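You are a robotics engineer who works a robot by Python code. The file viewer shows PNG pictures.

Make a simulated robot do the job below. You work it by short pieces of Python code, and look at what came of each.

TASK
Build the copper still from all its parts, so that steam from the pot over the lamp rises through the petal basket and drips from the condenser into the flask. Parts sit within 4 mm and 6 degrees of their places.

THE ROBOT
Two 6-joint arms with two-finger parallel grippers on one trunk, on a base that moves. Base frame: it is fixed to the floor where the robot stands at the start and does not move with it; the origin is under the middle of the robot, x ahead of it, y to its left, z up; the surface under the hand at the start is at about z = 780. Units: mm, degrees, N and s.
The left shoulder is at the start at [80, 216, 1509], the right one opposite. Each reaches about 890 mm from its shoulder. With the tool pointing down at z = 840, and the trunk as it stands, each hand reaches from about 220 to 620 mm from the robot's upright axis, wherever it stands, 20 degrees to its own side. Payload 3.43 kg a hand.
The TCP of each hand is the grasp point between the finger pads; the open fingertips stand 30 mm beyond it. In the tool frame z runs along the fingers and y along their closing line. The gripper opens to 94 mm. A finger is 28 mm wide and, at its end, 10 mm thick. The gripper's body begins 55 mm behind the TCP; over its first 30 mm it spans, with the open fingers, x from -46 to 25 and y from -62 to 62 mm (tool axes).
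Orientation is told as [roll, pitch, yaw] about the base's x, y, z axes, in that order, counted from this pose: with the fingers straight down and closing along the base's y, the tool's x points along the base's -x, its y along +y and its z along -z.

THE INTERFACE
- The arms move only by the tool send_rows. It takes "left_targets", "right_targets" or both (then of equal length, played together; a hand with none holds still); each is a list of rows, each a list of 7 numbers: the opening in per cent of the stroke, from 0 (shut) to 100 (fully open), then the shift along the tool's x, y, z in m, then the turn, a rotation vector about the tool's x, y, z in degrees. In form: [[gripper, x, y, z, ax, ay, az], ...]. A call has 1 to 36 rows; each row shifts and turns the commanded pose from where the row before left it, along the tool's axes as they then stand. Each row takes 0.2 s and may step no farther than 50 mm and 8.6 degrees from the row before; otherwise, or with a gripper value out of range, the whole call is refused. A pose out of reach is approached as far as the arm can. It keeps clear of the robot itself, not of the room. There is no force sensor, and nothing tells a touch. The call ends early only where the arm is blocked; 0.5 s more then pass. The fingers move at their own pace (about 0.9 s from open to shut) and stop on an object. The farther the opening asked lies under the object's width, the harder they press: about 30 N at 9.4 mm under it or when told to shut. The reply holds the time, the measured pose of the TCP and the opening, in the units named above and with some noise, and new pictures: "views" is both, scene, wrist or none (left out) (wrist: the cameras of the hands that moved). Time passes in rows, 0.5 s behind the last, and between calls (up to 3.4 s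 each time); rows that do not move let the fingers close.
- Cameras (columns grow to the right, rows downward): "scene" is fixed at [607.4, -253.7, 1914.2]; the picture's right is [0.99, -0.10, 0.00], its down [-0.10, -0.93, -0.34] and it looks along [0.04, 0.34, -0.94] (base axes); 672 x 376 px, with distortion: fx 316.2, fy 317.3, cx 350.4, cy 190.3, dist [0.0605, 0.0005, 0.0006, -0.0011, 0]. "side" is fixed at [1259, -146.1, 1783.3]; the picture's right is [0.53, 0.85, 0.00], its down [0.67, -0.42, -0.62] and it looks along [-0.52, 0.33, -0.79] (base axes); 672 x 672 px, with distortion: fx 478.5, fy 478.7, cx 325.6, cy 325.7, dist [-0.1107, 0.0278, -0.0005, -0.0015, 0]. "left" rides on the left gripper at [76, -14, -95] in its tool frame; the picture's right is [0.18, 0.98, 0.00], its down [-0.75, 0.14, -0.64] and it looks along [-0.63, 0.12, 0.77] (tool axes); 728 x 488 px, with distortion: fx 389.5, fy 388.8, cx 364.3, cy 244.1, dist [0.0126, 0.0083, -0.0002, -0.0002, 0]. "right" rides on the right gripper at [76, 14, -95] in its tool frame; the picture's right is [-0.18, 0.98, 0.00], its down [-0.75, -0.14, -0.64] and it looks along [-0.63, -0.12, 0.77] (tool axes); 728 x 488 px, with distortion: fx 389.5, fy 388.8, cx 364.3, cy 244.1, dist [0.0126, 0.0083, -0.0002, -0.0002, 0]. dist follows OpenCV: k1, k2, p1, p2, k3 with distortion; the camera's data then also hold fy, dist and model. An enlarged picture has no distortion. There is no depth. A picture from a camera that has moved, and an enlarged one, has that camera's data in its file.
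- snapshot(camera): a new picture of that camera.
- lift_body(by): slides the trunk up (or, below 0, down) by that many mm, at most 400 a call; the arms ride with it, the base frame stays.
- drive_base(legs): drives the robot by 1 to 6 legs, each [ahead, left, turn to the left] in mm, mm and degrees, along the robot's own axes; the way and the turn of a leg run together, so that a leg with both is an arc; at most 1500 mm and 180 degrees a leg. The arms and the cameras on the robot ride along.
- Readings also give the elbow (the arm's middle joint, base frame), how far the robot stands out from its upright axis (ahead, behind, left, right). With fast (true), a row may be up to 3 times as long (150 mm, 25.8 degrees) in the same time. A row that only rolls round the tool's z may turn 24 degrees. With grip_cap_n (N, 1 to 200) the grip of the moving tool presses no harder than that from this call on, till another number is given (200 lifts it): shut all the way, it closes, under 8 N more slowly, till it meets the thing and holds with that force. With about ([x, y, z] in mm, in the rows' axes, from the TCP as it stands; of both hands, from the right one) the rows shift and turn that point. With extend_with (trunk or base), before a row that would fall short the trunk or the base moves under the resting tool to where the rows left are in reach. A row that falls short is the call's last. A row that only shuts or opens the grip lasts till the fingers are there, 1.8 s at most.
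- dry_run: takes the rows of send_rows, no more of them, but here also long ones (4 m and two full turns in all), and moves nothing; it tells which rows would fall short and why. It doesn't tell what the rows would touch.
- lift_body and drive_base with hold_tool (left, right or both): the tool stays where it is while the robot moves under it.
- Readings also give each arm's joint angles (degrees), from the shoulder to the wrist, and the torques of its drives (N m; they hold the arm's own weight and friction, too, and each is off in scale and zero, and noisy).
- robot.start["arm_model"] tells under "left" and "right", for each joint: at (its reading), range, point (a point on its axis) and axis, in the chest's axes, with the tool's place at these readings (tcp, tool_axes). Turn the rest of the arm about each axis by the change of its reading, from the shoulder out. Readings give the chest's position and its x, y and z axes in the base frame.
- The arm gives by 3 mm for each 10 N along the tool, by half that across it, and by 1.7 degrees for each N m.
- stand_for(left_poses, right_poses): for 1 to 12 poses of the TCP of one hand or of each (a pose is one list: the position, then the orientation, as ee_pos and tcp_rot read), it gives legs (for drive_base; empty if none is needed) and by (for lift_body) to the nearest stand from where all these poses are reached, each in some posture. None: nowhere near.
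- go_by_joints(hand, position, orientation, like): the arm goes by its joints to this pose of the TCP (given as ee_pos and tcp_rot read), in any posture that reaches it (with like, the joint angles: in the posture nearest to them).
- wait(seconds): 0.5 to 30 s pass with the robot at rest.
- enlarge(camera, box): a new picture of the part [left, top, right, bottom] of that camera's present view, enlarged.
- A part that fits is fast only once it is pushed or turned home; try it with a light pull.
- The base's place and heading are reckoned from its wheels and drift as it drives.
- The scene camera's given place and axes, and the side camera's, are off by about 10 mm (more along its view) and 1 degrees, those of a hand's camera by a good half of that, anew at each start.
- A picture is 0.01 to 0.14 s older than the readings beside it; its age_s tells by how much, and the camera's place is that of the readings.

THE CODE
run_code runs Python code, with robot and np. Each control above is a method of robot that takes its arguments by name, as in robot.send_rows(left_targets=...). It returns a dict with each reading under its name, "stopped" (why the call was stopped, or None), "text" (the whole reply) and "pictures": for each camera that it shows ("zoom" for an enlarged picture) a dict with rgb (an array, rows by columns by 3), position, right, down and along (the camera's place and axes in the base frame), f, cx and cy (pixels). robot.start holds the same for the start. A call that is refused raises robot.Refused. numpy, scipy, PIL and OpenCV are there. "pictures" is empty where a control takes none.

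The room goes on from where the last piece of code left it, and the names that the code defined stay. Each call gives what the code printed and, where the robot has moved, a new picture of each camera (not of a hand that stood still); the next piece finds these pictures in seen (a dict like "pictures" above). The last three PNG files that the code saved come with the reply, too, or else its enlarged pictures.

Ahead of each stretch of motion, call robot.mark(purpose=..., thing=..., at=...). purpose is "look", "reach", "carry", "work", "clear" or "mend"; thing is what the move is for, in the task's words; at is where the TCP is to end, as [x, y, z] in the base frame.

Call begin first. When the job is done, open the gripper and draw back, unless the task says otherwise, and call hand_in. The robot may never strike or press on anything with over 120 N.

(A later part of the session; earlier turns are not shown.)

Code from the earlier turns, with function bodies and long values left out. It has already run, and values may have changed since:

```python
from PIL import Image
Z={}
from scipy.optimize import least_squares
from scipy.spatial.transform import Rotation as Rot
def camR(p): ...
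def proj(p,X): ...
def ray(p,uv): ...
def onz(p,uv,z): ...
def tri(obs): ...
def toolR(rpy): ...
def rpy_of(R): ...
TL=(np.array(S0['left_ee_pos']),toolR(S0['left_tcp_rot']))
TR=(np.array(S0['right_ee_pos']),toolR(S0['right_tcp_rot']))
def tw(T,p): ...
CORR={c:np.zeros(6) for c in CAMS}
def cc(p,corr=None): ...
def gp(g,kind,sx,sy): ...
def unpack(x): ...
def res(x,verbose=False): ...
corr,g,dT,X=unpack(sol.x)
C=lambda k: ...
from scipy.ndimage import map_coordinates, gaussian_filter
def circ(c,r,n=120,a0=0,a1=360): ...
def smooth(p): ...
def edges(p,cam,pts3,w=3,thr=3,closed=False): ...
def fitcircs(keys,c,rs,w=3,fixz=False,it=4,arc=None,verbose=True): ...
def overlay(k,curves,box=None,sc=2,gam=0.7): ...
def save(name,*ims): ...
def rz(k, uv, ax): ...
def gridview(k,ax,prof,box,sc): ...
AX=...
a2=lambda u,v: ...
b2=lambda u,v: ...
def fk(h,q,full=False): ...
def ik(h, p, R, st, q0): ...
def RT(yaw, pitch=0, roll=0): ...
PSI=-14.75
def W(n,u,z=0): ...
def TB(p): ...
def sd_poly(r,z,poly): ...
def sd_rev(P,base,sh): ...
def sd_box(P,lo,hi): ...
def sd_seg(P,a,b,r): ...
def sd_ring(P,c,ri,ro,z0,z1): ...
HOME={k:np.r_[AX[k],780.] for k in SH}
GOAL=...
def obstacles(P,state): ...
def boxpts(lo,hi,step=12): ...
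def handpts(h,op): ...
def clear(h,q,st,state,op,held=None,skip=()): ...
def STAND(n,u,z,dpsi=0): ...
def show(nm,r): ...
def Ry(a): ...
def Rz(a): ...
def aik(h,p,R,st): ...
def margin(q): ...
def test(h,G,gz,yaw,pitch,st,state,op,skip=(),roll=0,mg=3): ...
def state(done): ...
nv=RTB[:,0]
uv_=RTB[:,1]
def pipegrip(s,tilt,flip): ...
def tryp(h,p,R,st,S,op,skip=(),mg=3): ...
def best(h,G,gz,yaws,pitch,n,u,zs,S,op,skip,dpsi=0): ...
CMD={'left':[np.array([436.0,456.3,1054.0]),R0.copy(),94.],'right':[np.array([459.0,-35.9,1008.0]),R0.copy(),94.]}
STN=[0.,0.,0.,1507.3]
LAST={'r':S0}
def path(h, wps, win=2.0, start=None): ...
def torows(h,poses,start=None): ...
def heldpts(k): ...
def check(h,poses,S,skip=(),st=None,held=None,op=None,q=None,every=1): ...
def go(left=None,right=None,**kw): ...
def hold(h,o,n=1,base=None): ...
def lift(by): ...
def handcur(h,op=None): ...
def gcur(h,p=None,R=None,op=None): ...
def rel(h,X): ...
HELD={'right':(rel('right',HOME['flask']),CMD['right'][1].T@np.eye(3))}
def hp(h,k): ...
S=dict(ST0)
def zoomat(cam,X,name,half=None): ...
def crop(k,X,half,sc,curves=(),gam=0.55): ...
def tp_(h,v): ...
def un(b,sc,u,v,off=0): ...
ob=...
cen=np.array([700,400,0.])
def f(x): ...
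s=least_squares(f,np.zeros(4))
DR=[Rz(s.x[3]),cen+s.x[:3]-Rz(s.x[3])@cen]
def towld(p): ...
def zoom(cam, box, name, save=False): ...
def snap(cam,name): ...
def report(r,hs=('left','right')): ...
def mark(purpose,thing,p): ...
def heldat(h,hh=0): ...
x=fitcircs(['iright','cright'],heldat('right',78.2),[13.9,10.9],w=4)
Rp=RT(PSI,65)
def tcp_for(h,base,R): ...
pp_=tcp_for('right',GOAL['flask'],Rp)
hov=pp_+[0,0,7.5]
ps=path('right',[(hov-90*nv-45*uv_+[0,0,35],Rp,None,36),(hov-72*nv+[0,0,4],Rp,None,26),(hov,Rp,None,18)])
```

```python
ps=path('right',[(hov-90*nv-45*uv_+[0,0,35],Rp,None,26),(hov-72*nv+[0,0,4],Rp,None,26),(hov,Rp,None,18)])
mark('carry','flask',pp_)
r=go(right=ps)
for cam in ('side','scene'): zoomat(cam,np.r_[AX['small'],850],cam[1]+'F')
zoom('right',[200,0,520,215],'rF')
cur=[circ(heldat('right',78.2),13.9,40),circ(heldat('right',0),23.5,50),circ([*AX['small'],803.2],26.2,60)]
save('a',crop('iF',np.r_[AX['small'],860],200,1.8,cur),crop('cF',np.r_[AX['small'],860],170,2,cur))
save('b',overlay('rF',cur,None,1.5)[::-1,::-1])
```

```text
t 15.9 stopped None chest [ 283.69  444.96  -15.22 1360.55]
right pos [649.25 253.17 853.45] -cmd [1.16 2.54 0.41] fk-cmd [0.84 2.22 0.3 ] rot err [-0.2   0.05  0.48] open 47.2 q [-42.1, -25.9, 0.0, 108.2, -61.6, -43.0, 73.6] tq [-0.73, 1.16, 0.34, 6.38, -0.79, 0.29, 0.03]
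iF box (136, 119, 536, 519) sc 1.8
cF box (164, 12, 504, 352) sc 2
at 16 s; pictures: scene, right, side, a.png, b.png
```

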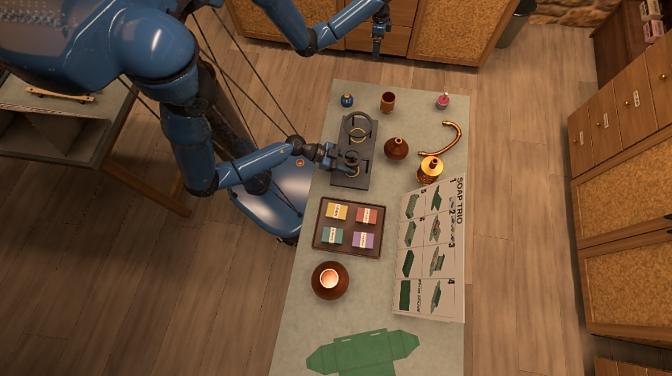

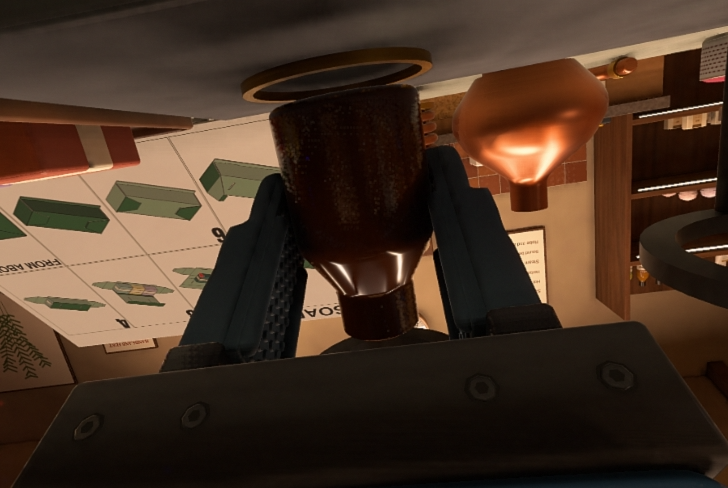

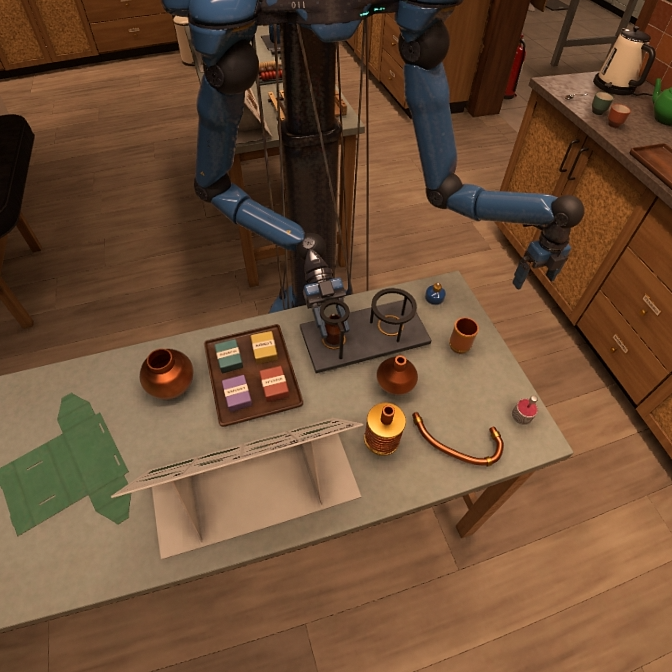

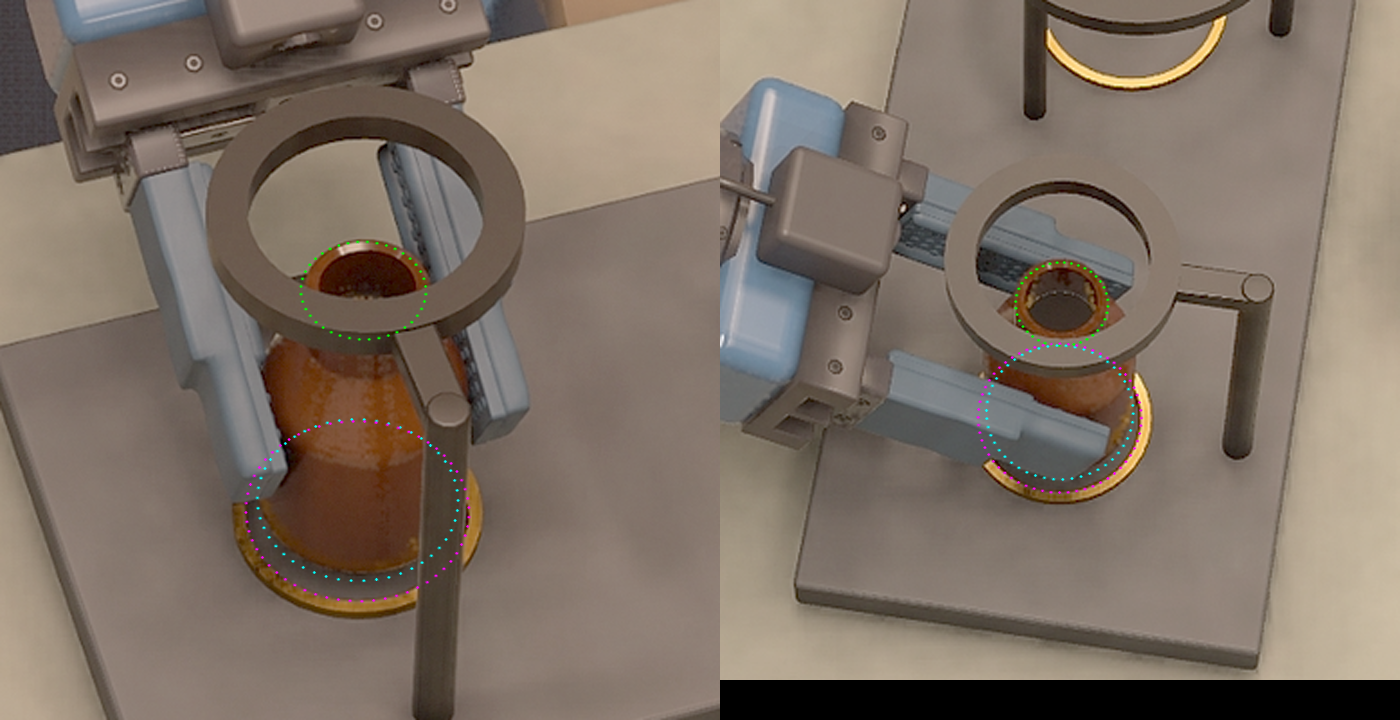

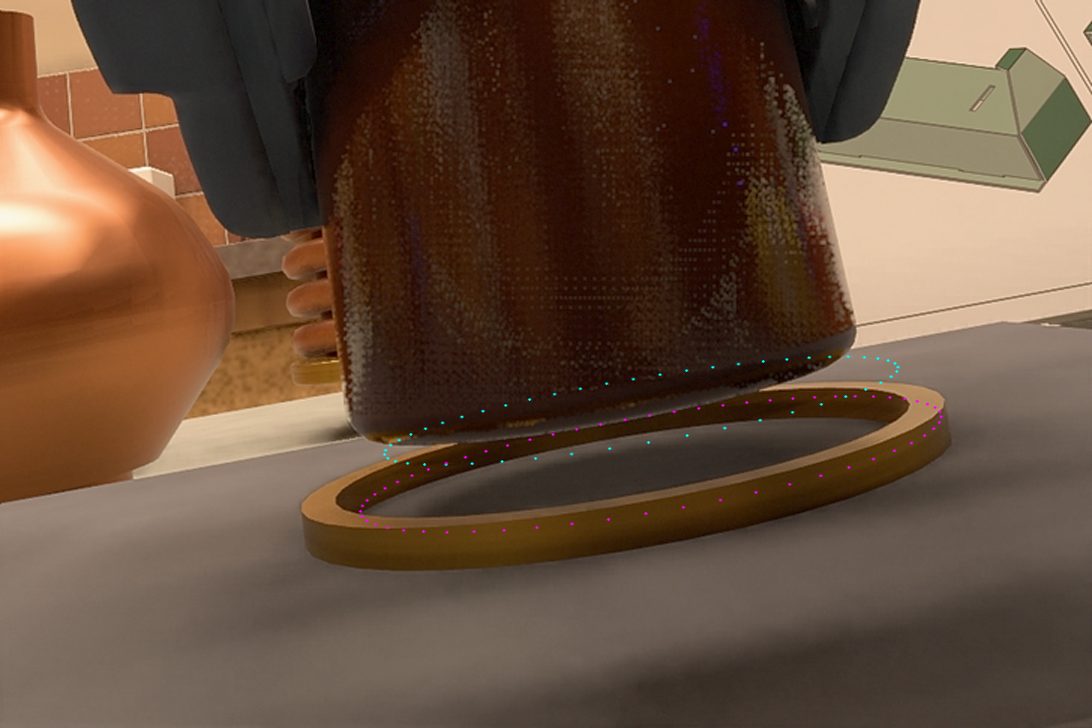

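```python
x=fitcircs(['iF','cF'],heldat('right',78.2),[13.9,10.9],w=3,arc={'iF':(70,220)}); print('pred',heldat('right',78.2),'target',AX['small'])
def sym(k,uv,rad=4.5,search=5):
    im=smooth(Z[k]).mean(2); d=np.array([(a,b) for a in np.arange(-rad,rad+.1,.75) for b in np.arange(0,rad+.1,.75) if a*a+b*b<=rad*rad])
    def cost(c):
        A=map_coordinates(im,[c[1]+d[:,1],c[0]+d[:,0]],order=1); B=map_coordinates(im,[c[1]-d[:,1],c[0]-d[:,0]],order=1)
        return ((A-B)**2).mean()/(np.var(np.r_[A,B])+20)-np.std(np.r_[A,B])/60
    gs=[np.array(uv)+[a,b] for a in np.arange(-search,search+.1,.5) for b in np.arange(-search,search+.1,.5)]
    c=min(gs,key=cost); gs=[c+[a,b] for a in np.arange(-.5,.51,.1) for b in np.arange(-.5,.51,.1)]; c=min(gs,key=cost)
    return c,cost(c)
def screws(h,keys,rot=False):
    ob=[]
    for k in keys:
        for kind in ('s1','s2'):
            for sy in (1,-1):
                v=gp(g,kind,-1,sy); uv=proj(C(k),tp_(h,v))[0]; sc=Z[k]['f']/np.linalg.norm(tp_(h,v)-Z[k]['position'])
                c,e=sym(k,uv,2.3*sc,3*sc)
                if e<-0.03: ob.append((k,v,c))
    f=lambda x:np.concatenate([proj(C(k),tp_(h,v)+x)[0]-c for k,v,c in ob]+[x*0.05])
    s=least_squares(f,np.zeros(3),loss='cauchy',f_scale=.5); print('screws',[o[0] for o in ob],'offset',s.x,'res',s.fun[:-3].round(1)); return s.x
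screws('right',['iF','cF'])
```

```text
[661.54 248.72 885.63  13.87  10.8 ] n 450 med 0.26
pred [661.65 247.5  885.7 ] target [661.65 247.5 ]
screws ['iF', 'iF', 'iF', 'iF'] offset [-0.94  1.42 -0.67] res [ 0.1  0.3 -0.1 -0.2  0.1  0.4 -0.1 -0.4]
at 16 s; pictures: none, as the robot has not moved
```

```python
CMD['right'][0]=CMD['right'][0]+[-0.1,1.2,-0.1]; CMD['left'][0]=CMD['left'][0]+[0.3,1.2,0]
mark('carry','flask',pp_)
ps=path('right',[(pp_+[0,0,4],None,None,5),(pp_+[0,0,-0.5],None,None,4)],win=1)
r=go(right=ps)
pb=pp_-92*nv-35*uv_+[0,0,25]
mark('clear','flask',pb)
o=hold('right',66,1)
ps=path('right',[(pp_-55*nv+[0,0,6],None,70,24),(pb,RT(PSI,58),76,28)],start=o[-1])
S=state(['flask']); check('right',ps,S,every=2)
r=go(right=o+ps)
for cam in ('side','scene'): zoomat(cam,np.r_[AX['small'],850],cam[1]+'F')
x=fitcircs(['iF','cF'],[*AX['small'],878.2],[13.9,10.9],w=3,fixz=True,arc={'iF':(-140,20),'cF':(0,180)})
cur=[circ([*AX['small'],878.2],13.9,40),circ([*AX['small'],803.2],26.2,60)]
save('a',crop('iF',np.r_[AX['small'],860],200,1.8,cur),crop('cF',np.r_[AX['small'],860],170,2,cur))
```

```text
t 16.8 stopped None chest [ 283.59  444.96  -15.22 1360.65]
right pos [650.05 252.18 844.85] -cmd [ 1.97  1.54 -0.19] fk-cmd [1.15 0.96 0.21] rot err [-0.21 -0.15  0.37] open 47.2 q [-41.7, -25.6, 0.0, 106.5, -62.8, -42.0, 75.2] tq [-0.22, 0.71, 0.41, 5.41, -0.65, 0.45, 0.09]
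0 [ 127. -432.  846.] [-43, -26, 107, -63, -43, 76] mg40 dq1 [(9.7, 'fing', 'flask'), (13.7, 'cam', 'table')] 
2 [  92. -432.  850.] [-51, -30, 110, -66, -50, 82] mg36 dq5 [(17.1, 'fing', 'flask'), (24.6, 'fing', 'plate')] 
4 [  56. -451.  862.] [-56, -36, 117, -61, -56, 81] mg30 dq4 [(35.5, 'fing', 'plate'), (38.6, 'fing', 'flask')] 
6 [  40. -467.  871.] [-56, -40, 122, -57, -57, 78] mg25 dq1 [(36.3, 'fing', 'tray'), (44.9, 'fing', 'plate')] 
t 19.6 stopped None chest [ 283.59  444.96  -15.22 1360.55]
right pos [550.81 240.98 870.85] -cmd [0.6  0.77 0.31] fk-cmd [ 0.35  0.29 -0.07] rot err [-0.1  -0.18  0.35] open 75.6 q [-56.3, -40.2, 0.0, 122.1, -57.0, -56.6, 77.7] tq [-0.52, -3.0, 0.06, 5.29, -0.88, 0.24, 0.0]
[661.4  247.29 878.2   13.69  10.71] n 328 med 0.25
iF box (136, 119, 536, 519) sc 1.8
cF box (164, 12, 504, 352) sc 2
at 20 s; pictures: scene, right, side, a.png
```

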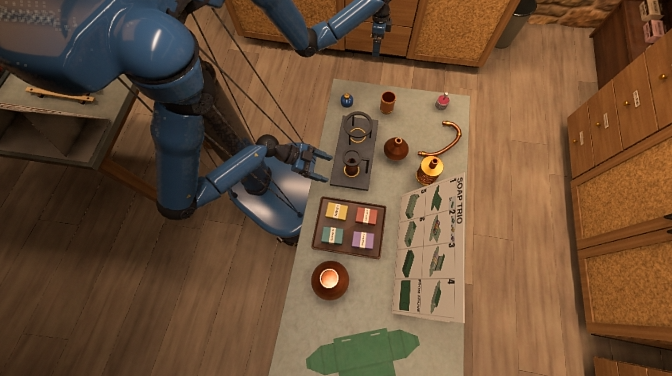

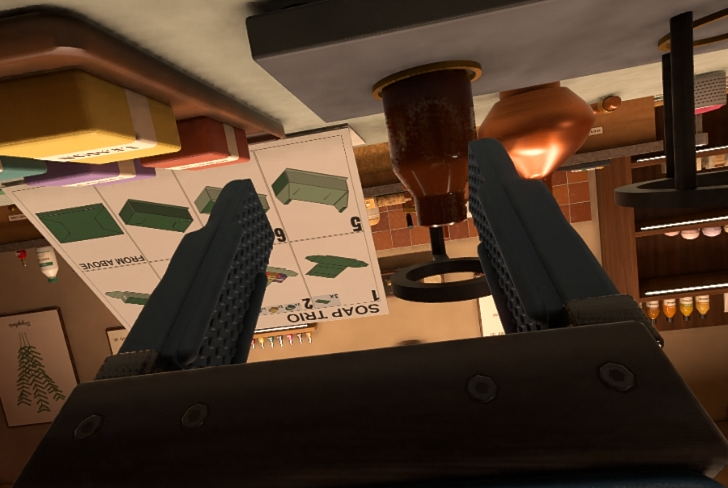

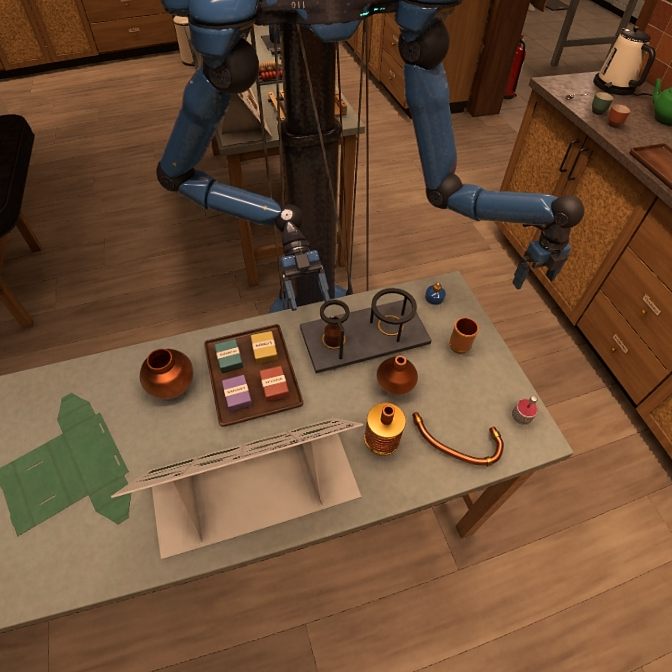

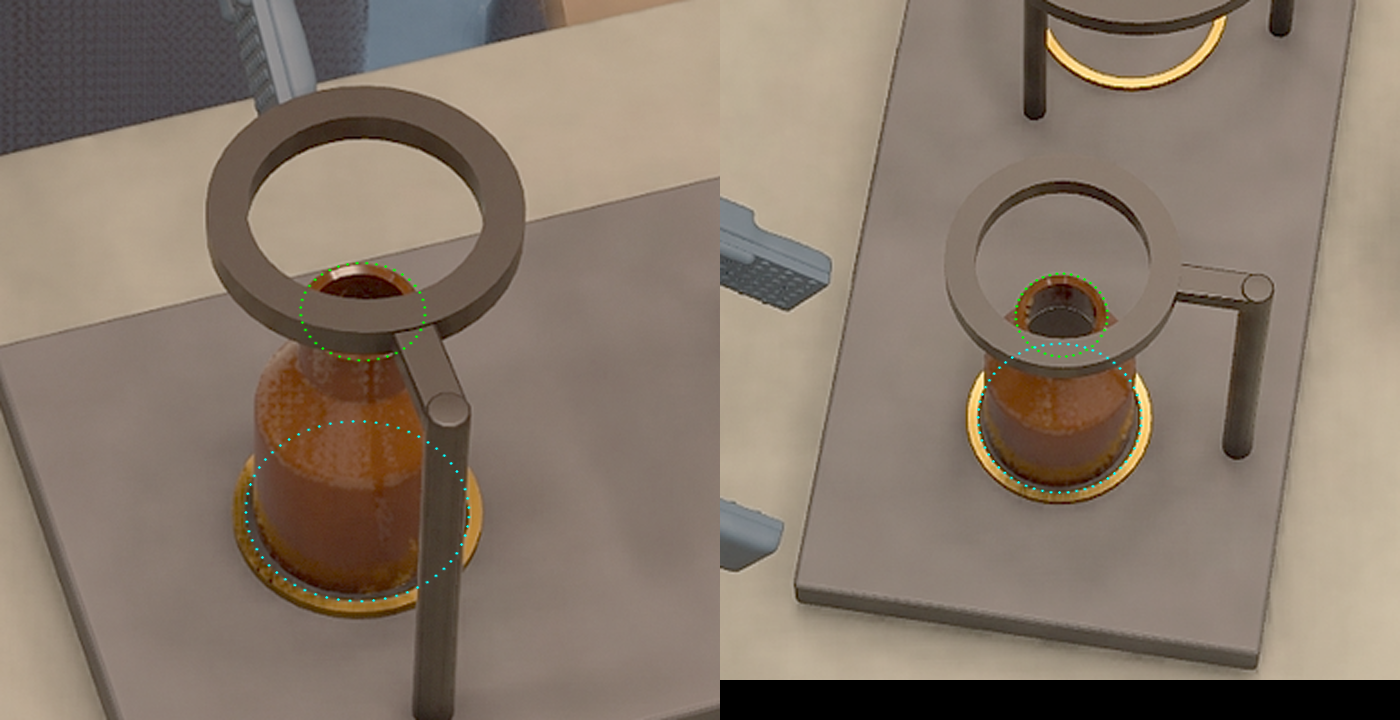

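```python
Rd=RT(PSI,0); pl=HOME['lamp']+[0,0,67.5]; pre=pl+[0,0,33]
ps=path('left',[(pre+[8,25,4],Rd,50),(pre,Rd,46,25)])
check('left',ps,S)
```

```text
0 [165. 106. 904.] [33, 12, 101, 0, -114, -33] mg1 dq2 [(105.9, 'fing', 'table'), (152.8, 'fing', 'col')] 
1 [154.  80. 901.] [31, 9, 106, 0, -114, -31] mg1 dq4 [(94.9, 'fing', 'table'), (137.1, 'fing', 'col')] 
2 [138.  45. 898.] [28, 4, 111, 0, -115, -27] mg0 dq5 [(87.6, 'fing', 'table'), (112.6, 'fing', 'lamp')] 
3 [122.  11. 894.] [24, 0, 116, 0, -115, -23] mg-0 dq5 [(82.0, 'fing', 'lamp'), (84.2, 'fing', 'table')] 
4 [106. -24. 891.] [19, -5, 120, 0, -115, -18] mg0 dq5 [(50.4, 'fing', 'lamp'), (80.8, 'fing', 'table')] 
5 [ 91. -59. 887.] [13, -9, 123, 0, -114, -13] mg1 dq6 [(24.1, 'fing', 'lamp'), (77.4, 'fing', 'table')] 
6 [ 80. -90. 884.] [7, -12, 125, 0, -113, -7] mg2 dq6 [(15.9, 'fing', 'lamp'), (73.9, 'fing', 'table')] 
7 [  76. -108.  881.] [3, -13, 125, 0, -113, -3] mg2 dq4 [(19.7, 'fing', 'lamp'), (71.4, 'fing', 'table')] 
8 [  76. -114.  880.] [2, -13, 125, 0, -112, -2] mg3 dq1 [(23.6, 'fing', 'lamp'), (67.3, 'fing', 'plate')]
at 20 s; pictures: none, as the robot has not moved
```

```python
mark('reach','lamp',pl)
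r=lift(147)
pre=pl+[0,0,45]
ps=path('left',[(pre+[6,20,18],Rd,50),(pre,Rd,46,25)])
check('left',ps,S,every=2)
r=go(left=ps)
for cam in ('side','scene'): zoomat(cam,tp_('left',[0,0,-10]),cam[1]+'L')
snap('left','lL')
screws('left',['iL'])
cur=[circ([*AX['lamp'],830],11,40),circ([*AX['lamp'],780],25,50)]
save('a',crop('iL',tp_('left',[0,0,10]),230,1.6,cur+[gcur('left')]),crop('cL',tp_('left',[0,0,10]),180,2,cur+[gcur('left')]))
save('b',overlay('lL',cur,(150,50,550,330),3))
```

```text
t 22.0 stopped None chest [ 283.88  445.66  -15.22 1507.25]
left pos [ 824.67  771.65 1051.65] -cmd [1.56 1.62 0.2 ] fk-cmd [ 1.39  1.92 -0.42] rot err [0.15 0.17 0.02] open 94.1 q [34.1, 14.1, 0.0, 99.1, 0.0, -113.3, -34.1] tq [-0.99, 16.72, 0.77, 9.27, -0.06, 0.08, -0.06]
right pos [ 550.9   241.78 1017.05] -cmd [ 0.7   1.57 -0.49] fk-cmd [1.2  1.54 0.54] rot err [-0.1  -0.18  0.35] open 75.6 q [-56.4, -40.1, 0.0, 122.2, -57.0, -56.8, 77.7] tq [-0.74, -3.99, 0.44, 5.71, -0.7, 0.15, -0.02]
0 [ 166.  107. 1046.] [33, 12, 101, 0, -113, -33] mg2 dq2 [(218.3, 'fing', 'col'), (241.3, 'fing', 'table')] 
2 [ 142.   54. 1010.] [28, 4, 105, 0, -109, -28] mg6 dq5 [(171.4, 'fing', 'col'), (189.8, 'fing', 'lamp')] 
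4 [115.  -7. 969.] [21, -5, 107, 0, -102, -21] mg13 dq4 [(119.8, 'fing', 'lamp'), (131.7, 'fing', 'col')] 
6 [ 88. -68. 928.] [11, -12, 106, 0, -94, -11] mg21 dq5 [(59.8, 'fing', 'lamp'), (117.6, 'fing', 'table')] 
8 [  76. -110.  897.] [3, -14, 103, 0, -88, -2] mg27 dq3 [(32.6, 'fing', 'lamp'), (82.6, 'fing', 'plate')] 
9 [  76. -114.  892.] [2, -14, 102, 0, -88, -1] mg27 dq1 [(31.6, 'fing', 'lamp'), (76.8, 'fing', 'plate')] 
t 24.7 stopped None chest [ 283.78  445.66  -15.22 1507.35]
left pos [677.25 573.42 892.55] -cmd [2.65 1.7  0.05] fk-cmd [2.56 1.91 0.55] rot err [-0.03 -0.1   0.04] open 50.1 q [2.4, -13.7, 0.0, 101.6, 0.0, -87.8, -1.9] tq [-0.62, 4.94, 0.97, 9.09, -0.14, 0.21, -0.08]
screws ['iL'] offset [ 0.76 -0.36 -0.84] res [-0. -0.]
iL box (89, 141, 549, 601) sc 1.6
cL box (153, 25, 513, 378) sc 2
at 25 s; pictures: scene, right, left, side, a.png, b.png
```

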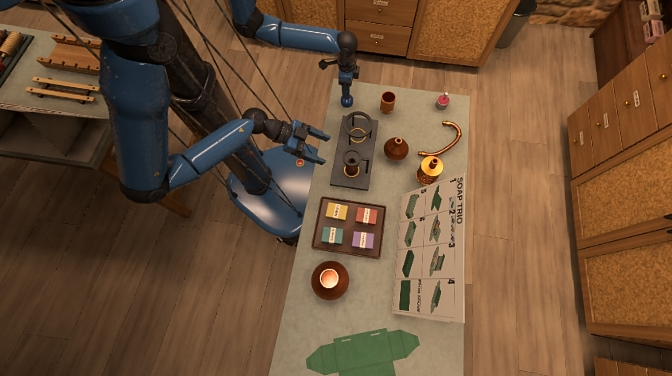

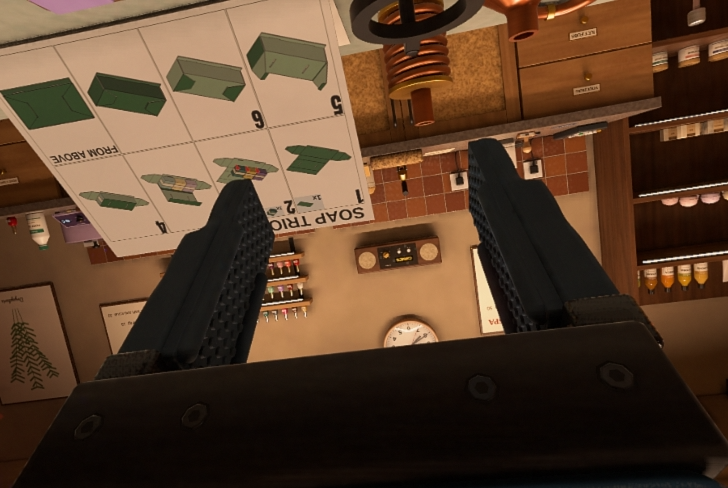

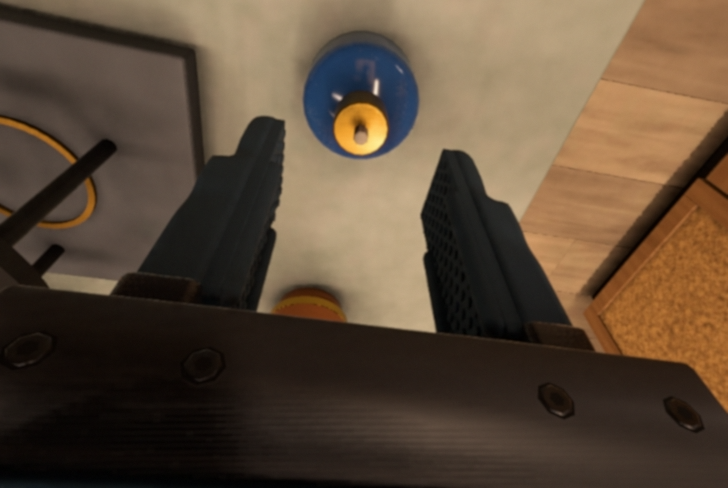

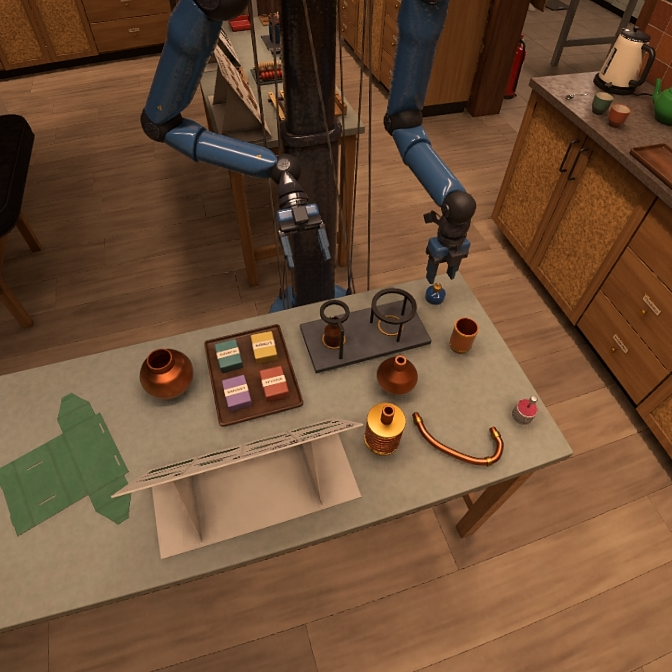

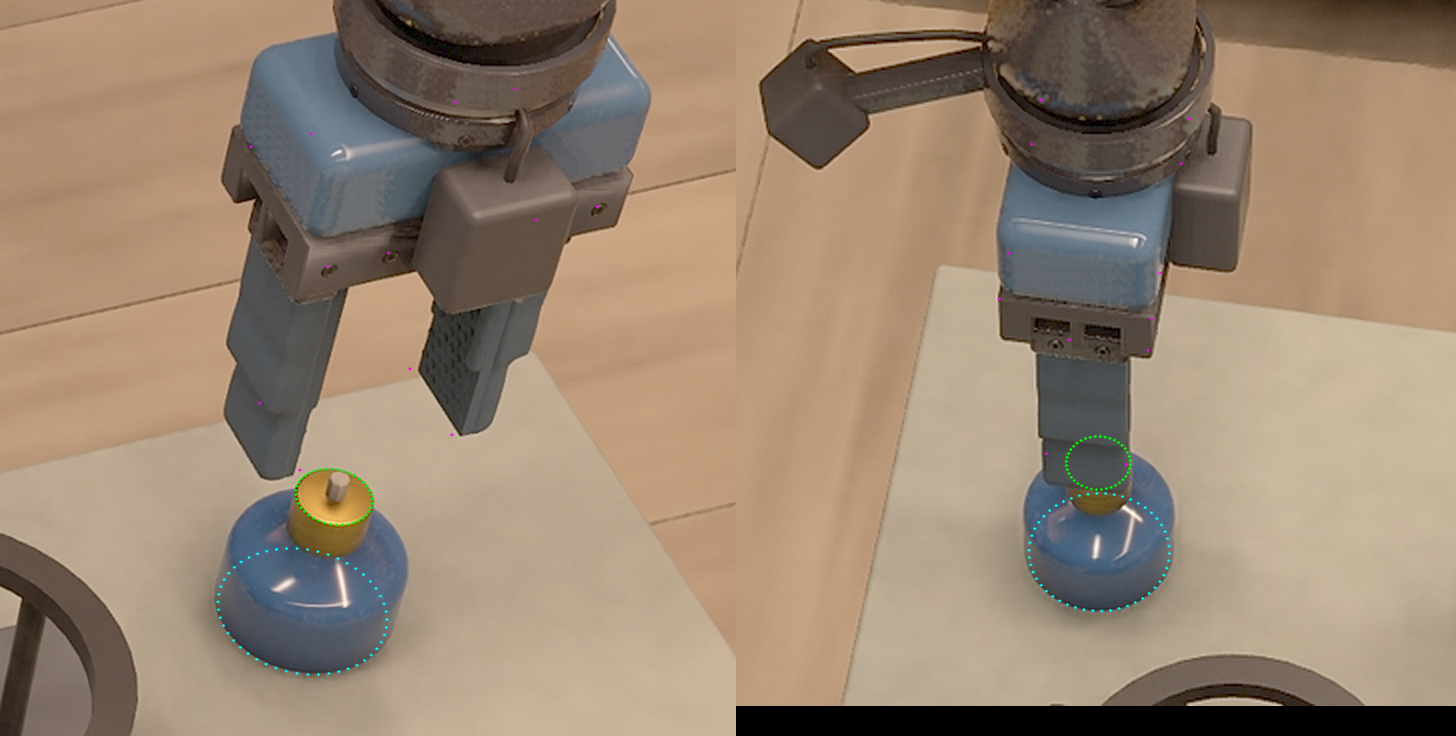

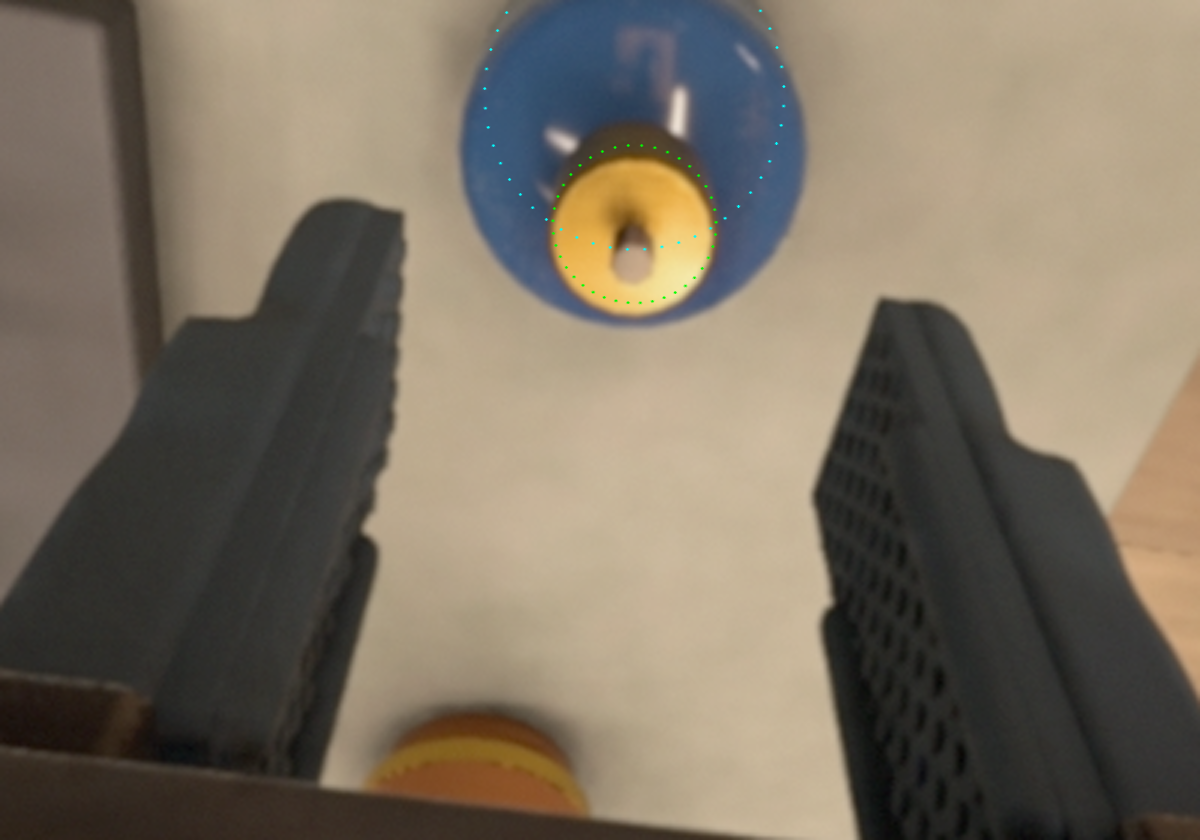

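```python
MOUNT={}
for h,T in (('left',TL),('right',TR)):
    c=C(h+'0'); MOUNT[h]=(T[1].T@(c['position']-T[0]),camR(c)@T[1]); print(h,MOUNT[h][0])
CORR['tool']=np.zeros(6)
def attool(p,h,pos=None,R=None):
    pos=CMD[h][0] if pos is None else pos; R=CMD[h][1] if R is None else R
    p['position']=pos+R@MOUNT[h][0]; p['right'],p['down'],p['along']=MOUNT[h][1]@R.T; p['cam']='tool'; return p
def hzoom(h,box,name): return attool(zoom(h,box,name),h)
def hsnap(h,name): return attool(snap(h,name),h)
hzoom('left',[270,20,450,170],'lL1')
x=fitcircs(['lL1'],[*AX['lamp'],830],[11],w=8,fixz=True); print('seen-true',x[:2]-AX['lamp'])
x=fitcircs(['lL1'],x[:3],[11],w=3,fixz=True); print('seen-true',x[:2]-AX['lamp'])
ob=[('iL',gp(g,k,-1,sy),un((89,141),1.6,*uv)) for k,sy,uv in [('s2',-1,(329,271)),('s1',-1,(390,256)),('s2',1,(598,210))]]
ob+=[('cL',[sx*g[7],-(g[8]-22),g[9]],un((153,25),2,*uv,736)) for sx,uv in [(1,(1056,345)),(-1,(1102,351))]]
s=least_squares(lambda x:np.concatenate([proj(C(k),tp_('left',v)+x)[0]-uv for k,v,uv in ob]),np.zeros(3)); print(s.x,s.fun)
```

```text
left [ 64.95 -11.07 -88.66]
right [ 76.7   14.56 -92.41]
[673.66 572.44 830.    10.69] n 121 med 0.29
seen-true [-0.94  0.73]
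[673.67 572.45 830.    10.69] n 121 med 0.26
seen-true [-0.94  0.73]
[ 1.37 -0.43 -0.26] [-0.45 -0.31 -0.12  0.5   0.16  0.25 -0.37 -0.49  0.3  -0.38]
at 25 s; pictures: 075_zoom.png
```

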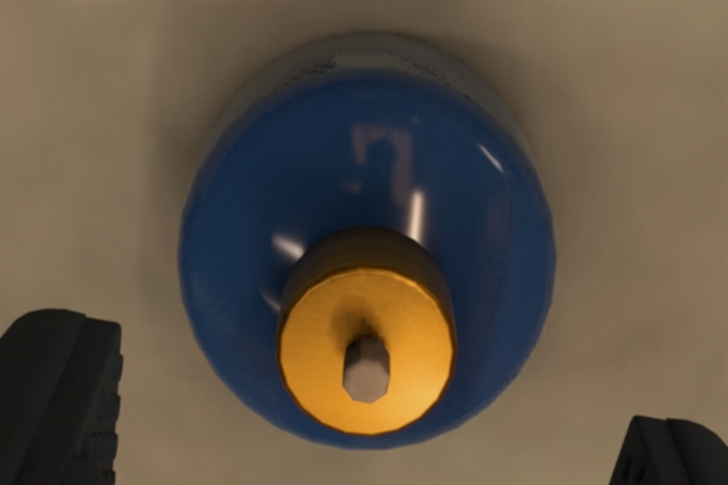

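```python
CMD['left'][0]=CMD['left'][0]+[1.15,-0.6,-0.3]
mark('reach','lamp',pl)
ps=path('left',[(pl,None,46,16)])
r=go(left=ps+hold('left',0,1,ps[-1]))
hzoom('left',[240,80,480,260],'lL2')
zoomat('side',tp_('left',[0,0,20]),'iL')
x=fitcircs(['lL2'],[*AX['lamp'],830],[10.7],w=8,fixz=True)
cur=[circ([*AX['lamp'],830],11,40),circ([*AX['lamp'],780],25,50)]
save('a',crop('iL',tp_('left',[0,0,20]),160,2,cur),overlay('lL2',cur,None,1))
HELD['left']=(rel('left',HOME['lamp']),CMD['left'][1].T@np.eye(3))
S=state(['flask']); S.pop('lamp')
pq=tcp_for('left',GOAL['lamp'],Rd); hov=pq+[0,0,9]
ps=path('left',[(pl+[0,-5,40],None,None,25),(pl-55*uv_+20*nv+[0,0,120],None,None,40),(pq+[0,0,112],None,None,38),(pq+[0,0,60],None,None,26),(hov,None,None,20)])
check('left',ps,S,held=hp('left','lamp'),op=22)
```

```text
t 26.9 stopped None chest [ 283.59  445.56  -15.22 1507.35]
left pos [676.65 573.31 846.55] -cmd [ 2.05  1.6  -0.95] fk-cmd [1.55 2.56 1.  ] rot err [-0.03 -0.1   0.04] open 21.7 q [2.5, -12.3, 0.0, 92.2, 0.0, -79.8, -2.0] tq [-0.57, 5.76, 0.65, 7.85, 0.01, 0.16, -0.03]
[674.31 571.85 830.    10.86] n 89 med 0.53
iL box (173, 175, 493, 495) sc 2
0 [  76. -115.  854.] [2, -13, 93, 0, -81, -1] mg34 dq1 [(43.9, 'fing', 'table'), (60.7, 'fing', 'plate')] (6.5, 'table')
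1 [  77. -118.  872.] [1, -13, 97, 0, -84, -1] mg31 dq4 [(62.0, 'fing', 'table'), (67.6, 'fing', 'plate')] (24.5, 'table')
2 [  81. -128.  900.] [-1, -13, 103, 0, -89, 2] mg26 dq5 [(75.4, 'fing', 'bigring'), (76.7, 'fing', 'legs')] (49.5, 'plate')
3 [  88. -147.  931.] [-5, -13, 107, 0, -95, 5] mg20 dq6 [(64.2, 'fing', 'bigring'), (66.3, 'fing', 'legs')] (61.3, 'bigring')
4 [  97. -170.  958.] [-9, -11, 110, 0, -100, 10] mg15 dq5 [(56.6, 'fing', 'bigring'), (59.4, 'fing', 'legs')] (36.6, 'bigring')
5 [ 110. -199.  971.] [-14, -7, 110, 0, -102, 15] mg13 dq5 [(55.8, 'fing', 'bigring'), (57.0, 'fing', 'legs')] (18.6, 'bigring')
6 [ 125. -232.  975.] [-19, -3, 107, 0, -103, 20] mg12 dq5 [(59.5, 'fing', 'bigring'), (60.4, 'fing', 'legs')] (22.0, 'bigring')
7 [ 139. -261.  975.] [-23, 0, 103, 0, -103, 23] mg12 dq4 [(59.6, 'fing', 'bigring'), (60.1, 'fing', 'legs')] (22.1, 'bigring')
8 [ 145. -276.  961.] [-24, 2, 98, 0, -100, 25] mg15 dq4 [(49.9, 'fing', 'bigring'), (51.8, 'fing', 'legs')] (19.6, 'bigring')
9 [ 146. -277.  938.] [-24, 2, 94, 0, -96, 25] mg19 dq4 [(30.1, 'fing', 'bigring'), (32.7, 'fing', 'legs')] (19.5, 'legs')
10 [ 146. -277.  916.] [-24, 2, 90, 0, -92, 25] mg23 dq4 [(19.5, 'fing', 'bigring'), (21.0, 'fing', 'legs')] (18.9, 'bigring')
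11 [ 146. -277.  896.] [-24, 2, 86, 0, -88, 25] mg27 dq4 [(13.8, 'fing', 'bigring'), (15.9, 'fing', 'legs')] (19.5, 'legs')
12 [ 146. -277.  882.] [-24, 3, 83, 0, -86, 25] mg29 dq3 [(13.4, 'fing', 'bigring'), (14.3, 'fing', 'legs')] (14.2, 'plate')
13 [ 146. -277.  876.] [-24, 3, 82, 0, -85, 25] mg30 dq1 [(13.4, 'fing', 'bigring'), (14.3, 'fing', 'legs')] (9.0, 'plate')
at 27 s; pictures: scene, left, side, a.png
```

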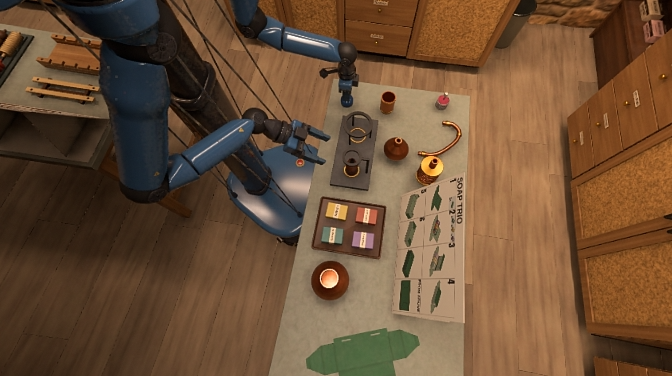

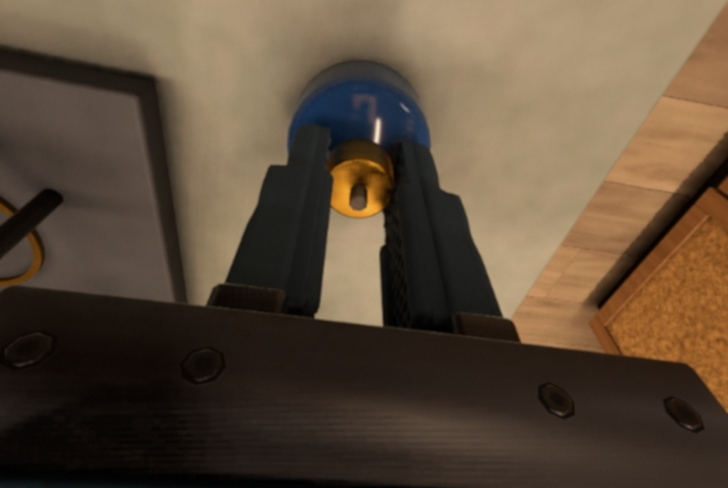

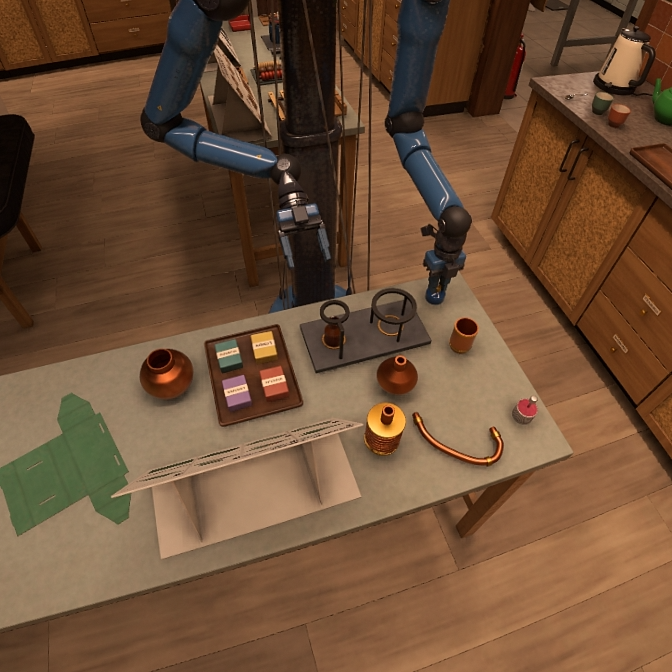

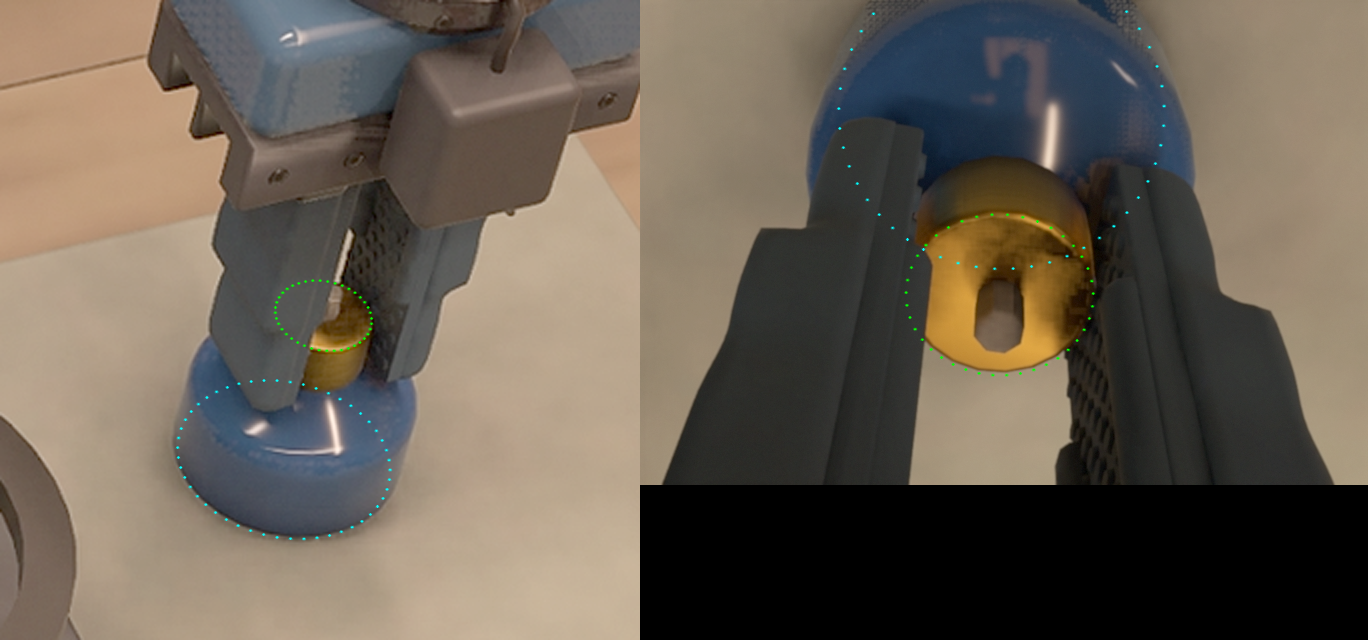

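```python
mark('carry','lamp',pq)
r=go(left=ps)
for cam in ('side','scene'): zoomat(cam,np.r_[AX['big'],850],cam[1]+'L')
hzoom('left',[240,20,480,200],'lL3')
cur=[circ(heldat('left',50),11,40),circ(heldat('left',2),26,50),circ([*AX['big'],803.2],29.2,60),circ([*AX['big'],803.2],32.3,60)]
save('a',crop('iL',np.r_[AX['big'],850],200,1.8,cur),crop('cL',np.r_[AX['big'],850],170,2,cur))
save('b',overlay('lL3',cur,None,1.5))
screws('left',['iL'])
```

```text
t 30.2 stopped None chest [ 283.89  445.56  -15.22 1507.35]
left pos [701.92 398.54 876.45] -cmd [ 0.97  1.64 -0.05] fk-cmd [0.41 2.39 0.2 ] rot err [-0.03 -0.1   0.04] open 21.5 q [-24.2, 2.8, 0.0, 82.0, 0.0, -84.8, 24.8] tq [-0.67, 11.92, 0.87, 9.54, 0.0, 0.15, -0.09]
iL box (130, 134, 530, 534) sc 1.8
cL box (164, 17, 504, 357) sc 2
screws [] offset [0. 0. 0.] res []
at 30 s; pictures: scene, left, side, a.png, b.png
```

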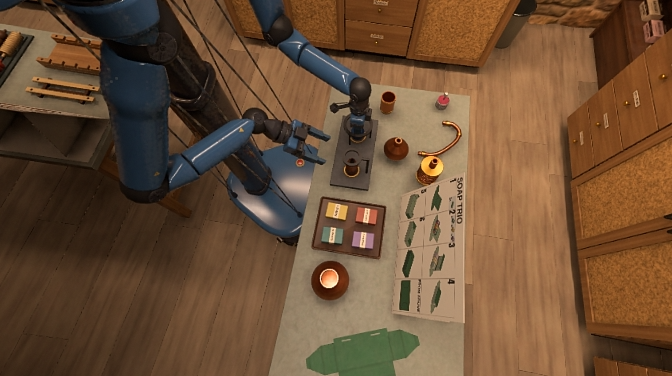

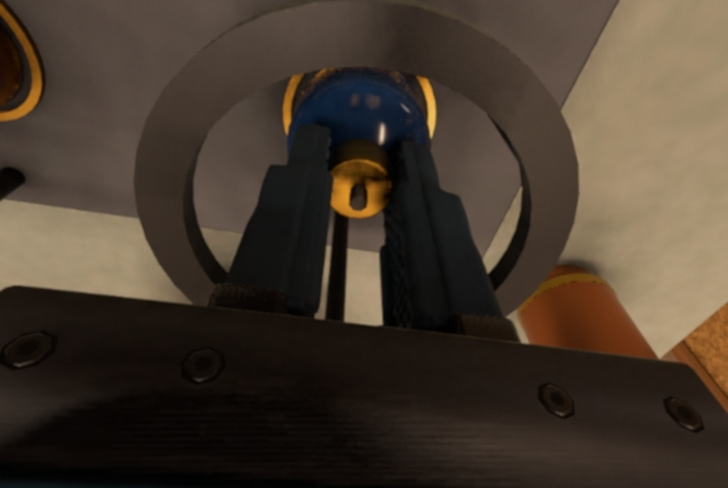

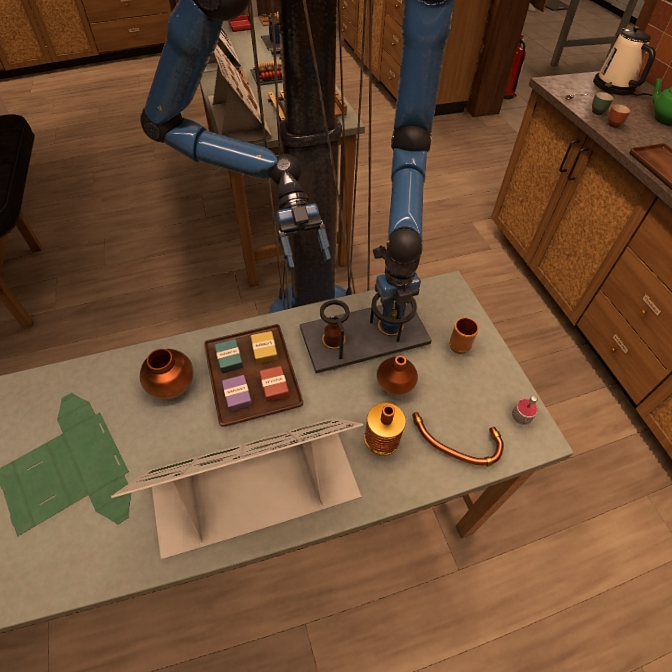

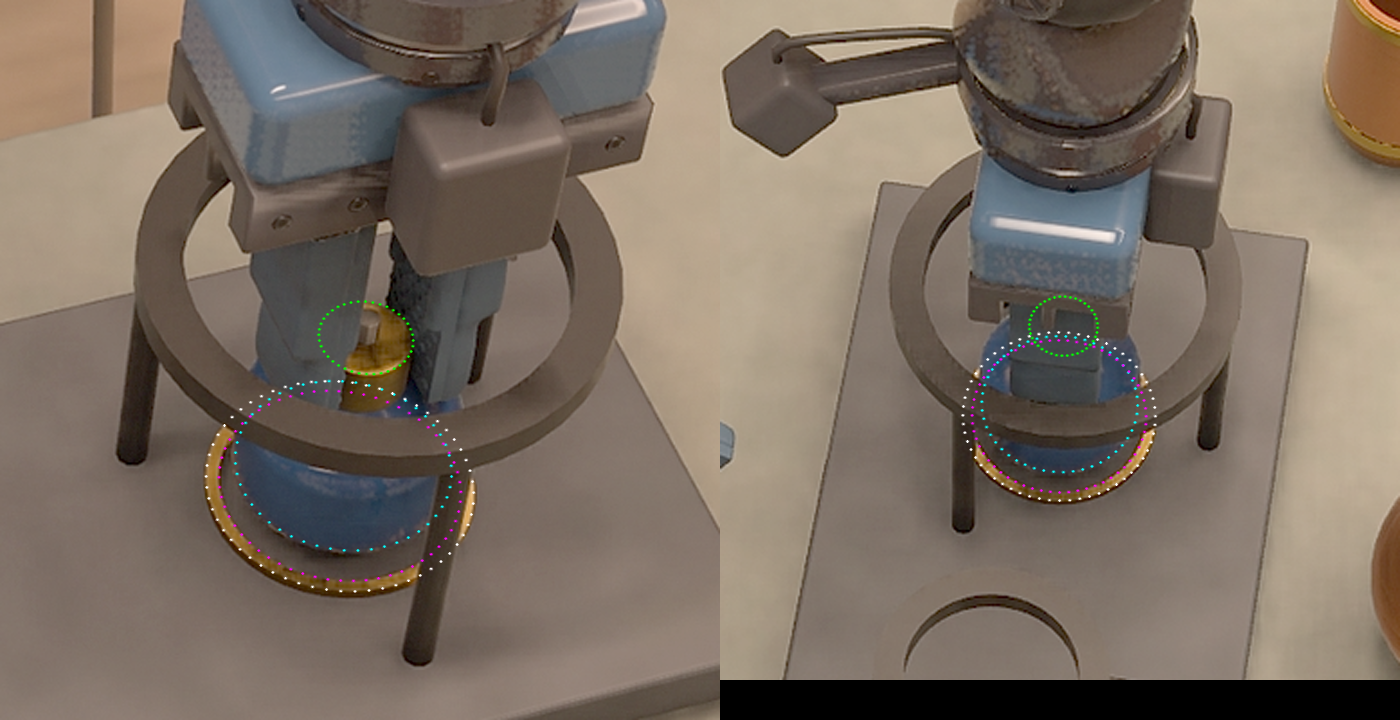

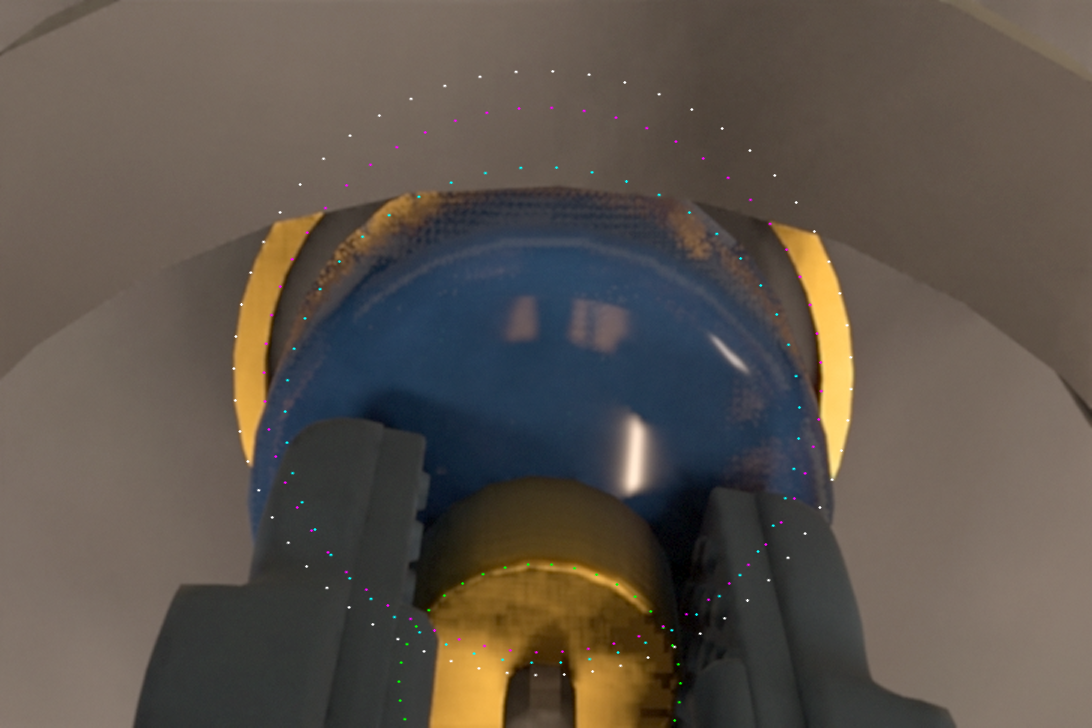

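```python
for cam in ('side','scene'): zoomat(cam,np.r_[AX['col'],850],cam[1]+'C')
cur=[circ([*AX['col'],z],25.8,24,20,170) for z in (796,810,830)]
def enh(k,X,half,sc,cur=(),gain=4):
    p=dict(Z[k]); p['rgb']=np.clip(p['rgb'].astype(float)*gain,0,255); Z['_t']=p; return crop('_t',X,half,sc,cur,0.8)
save('a',enh('cC',np.r_[AX['col'],860],60,6,cur),enh('iC',np.r_[AX['col'],860],85,4.2))
```

```text
_t box (278, 115, 398, 235) sc 6
_t box (254, 235, 424, 405) sc 4.2
at 30 s; pictures: a.png
```

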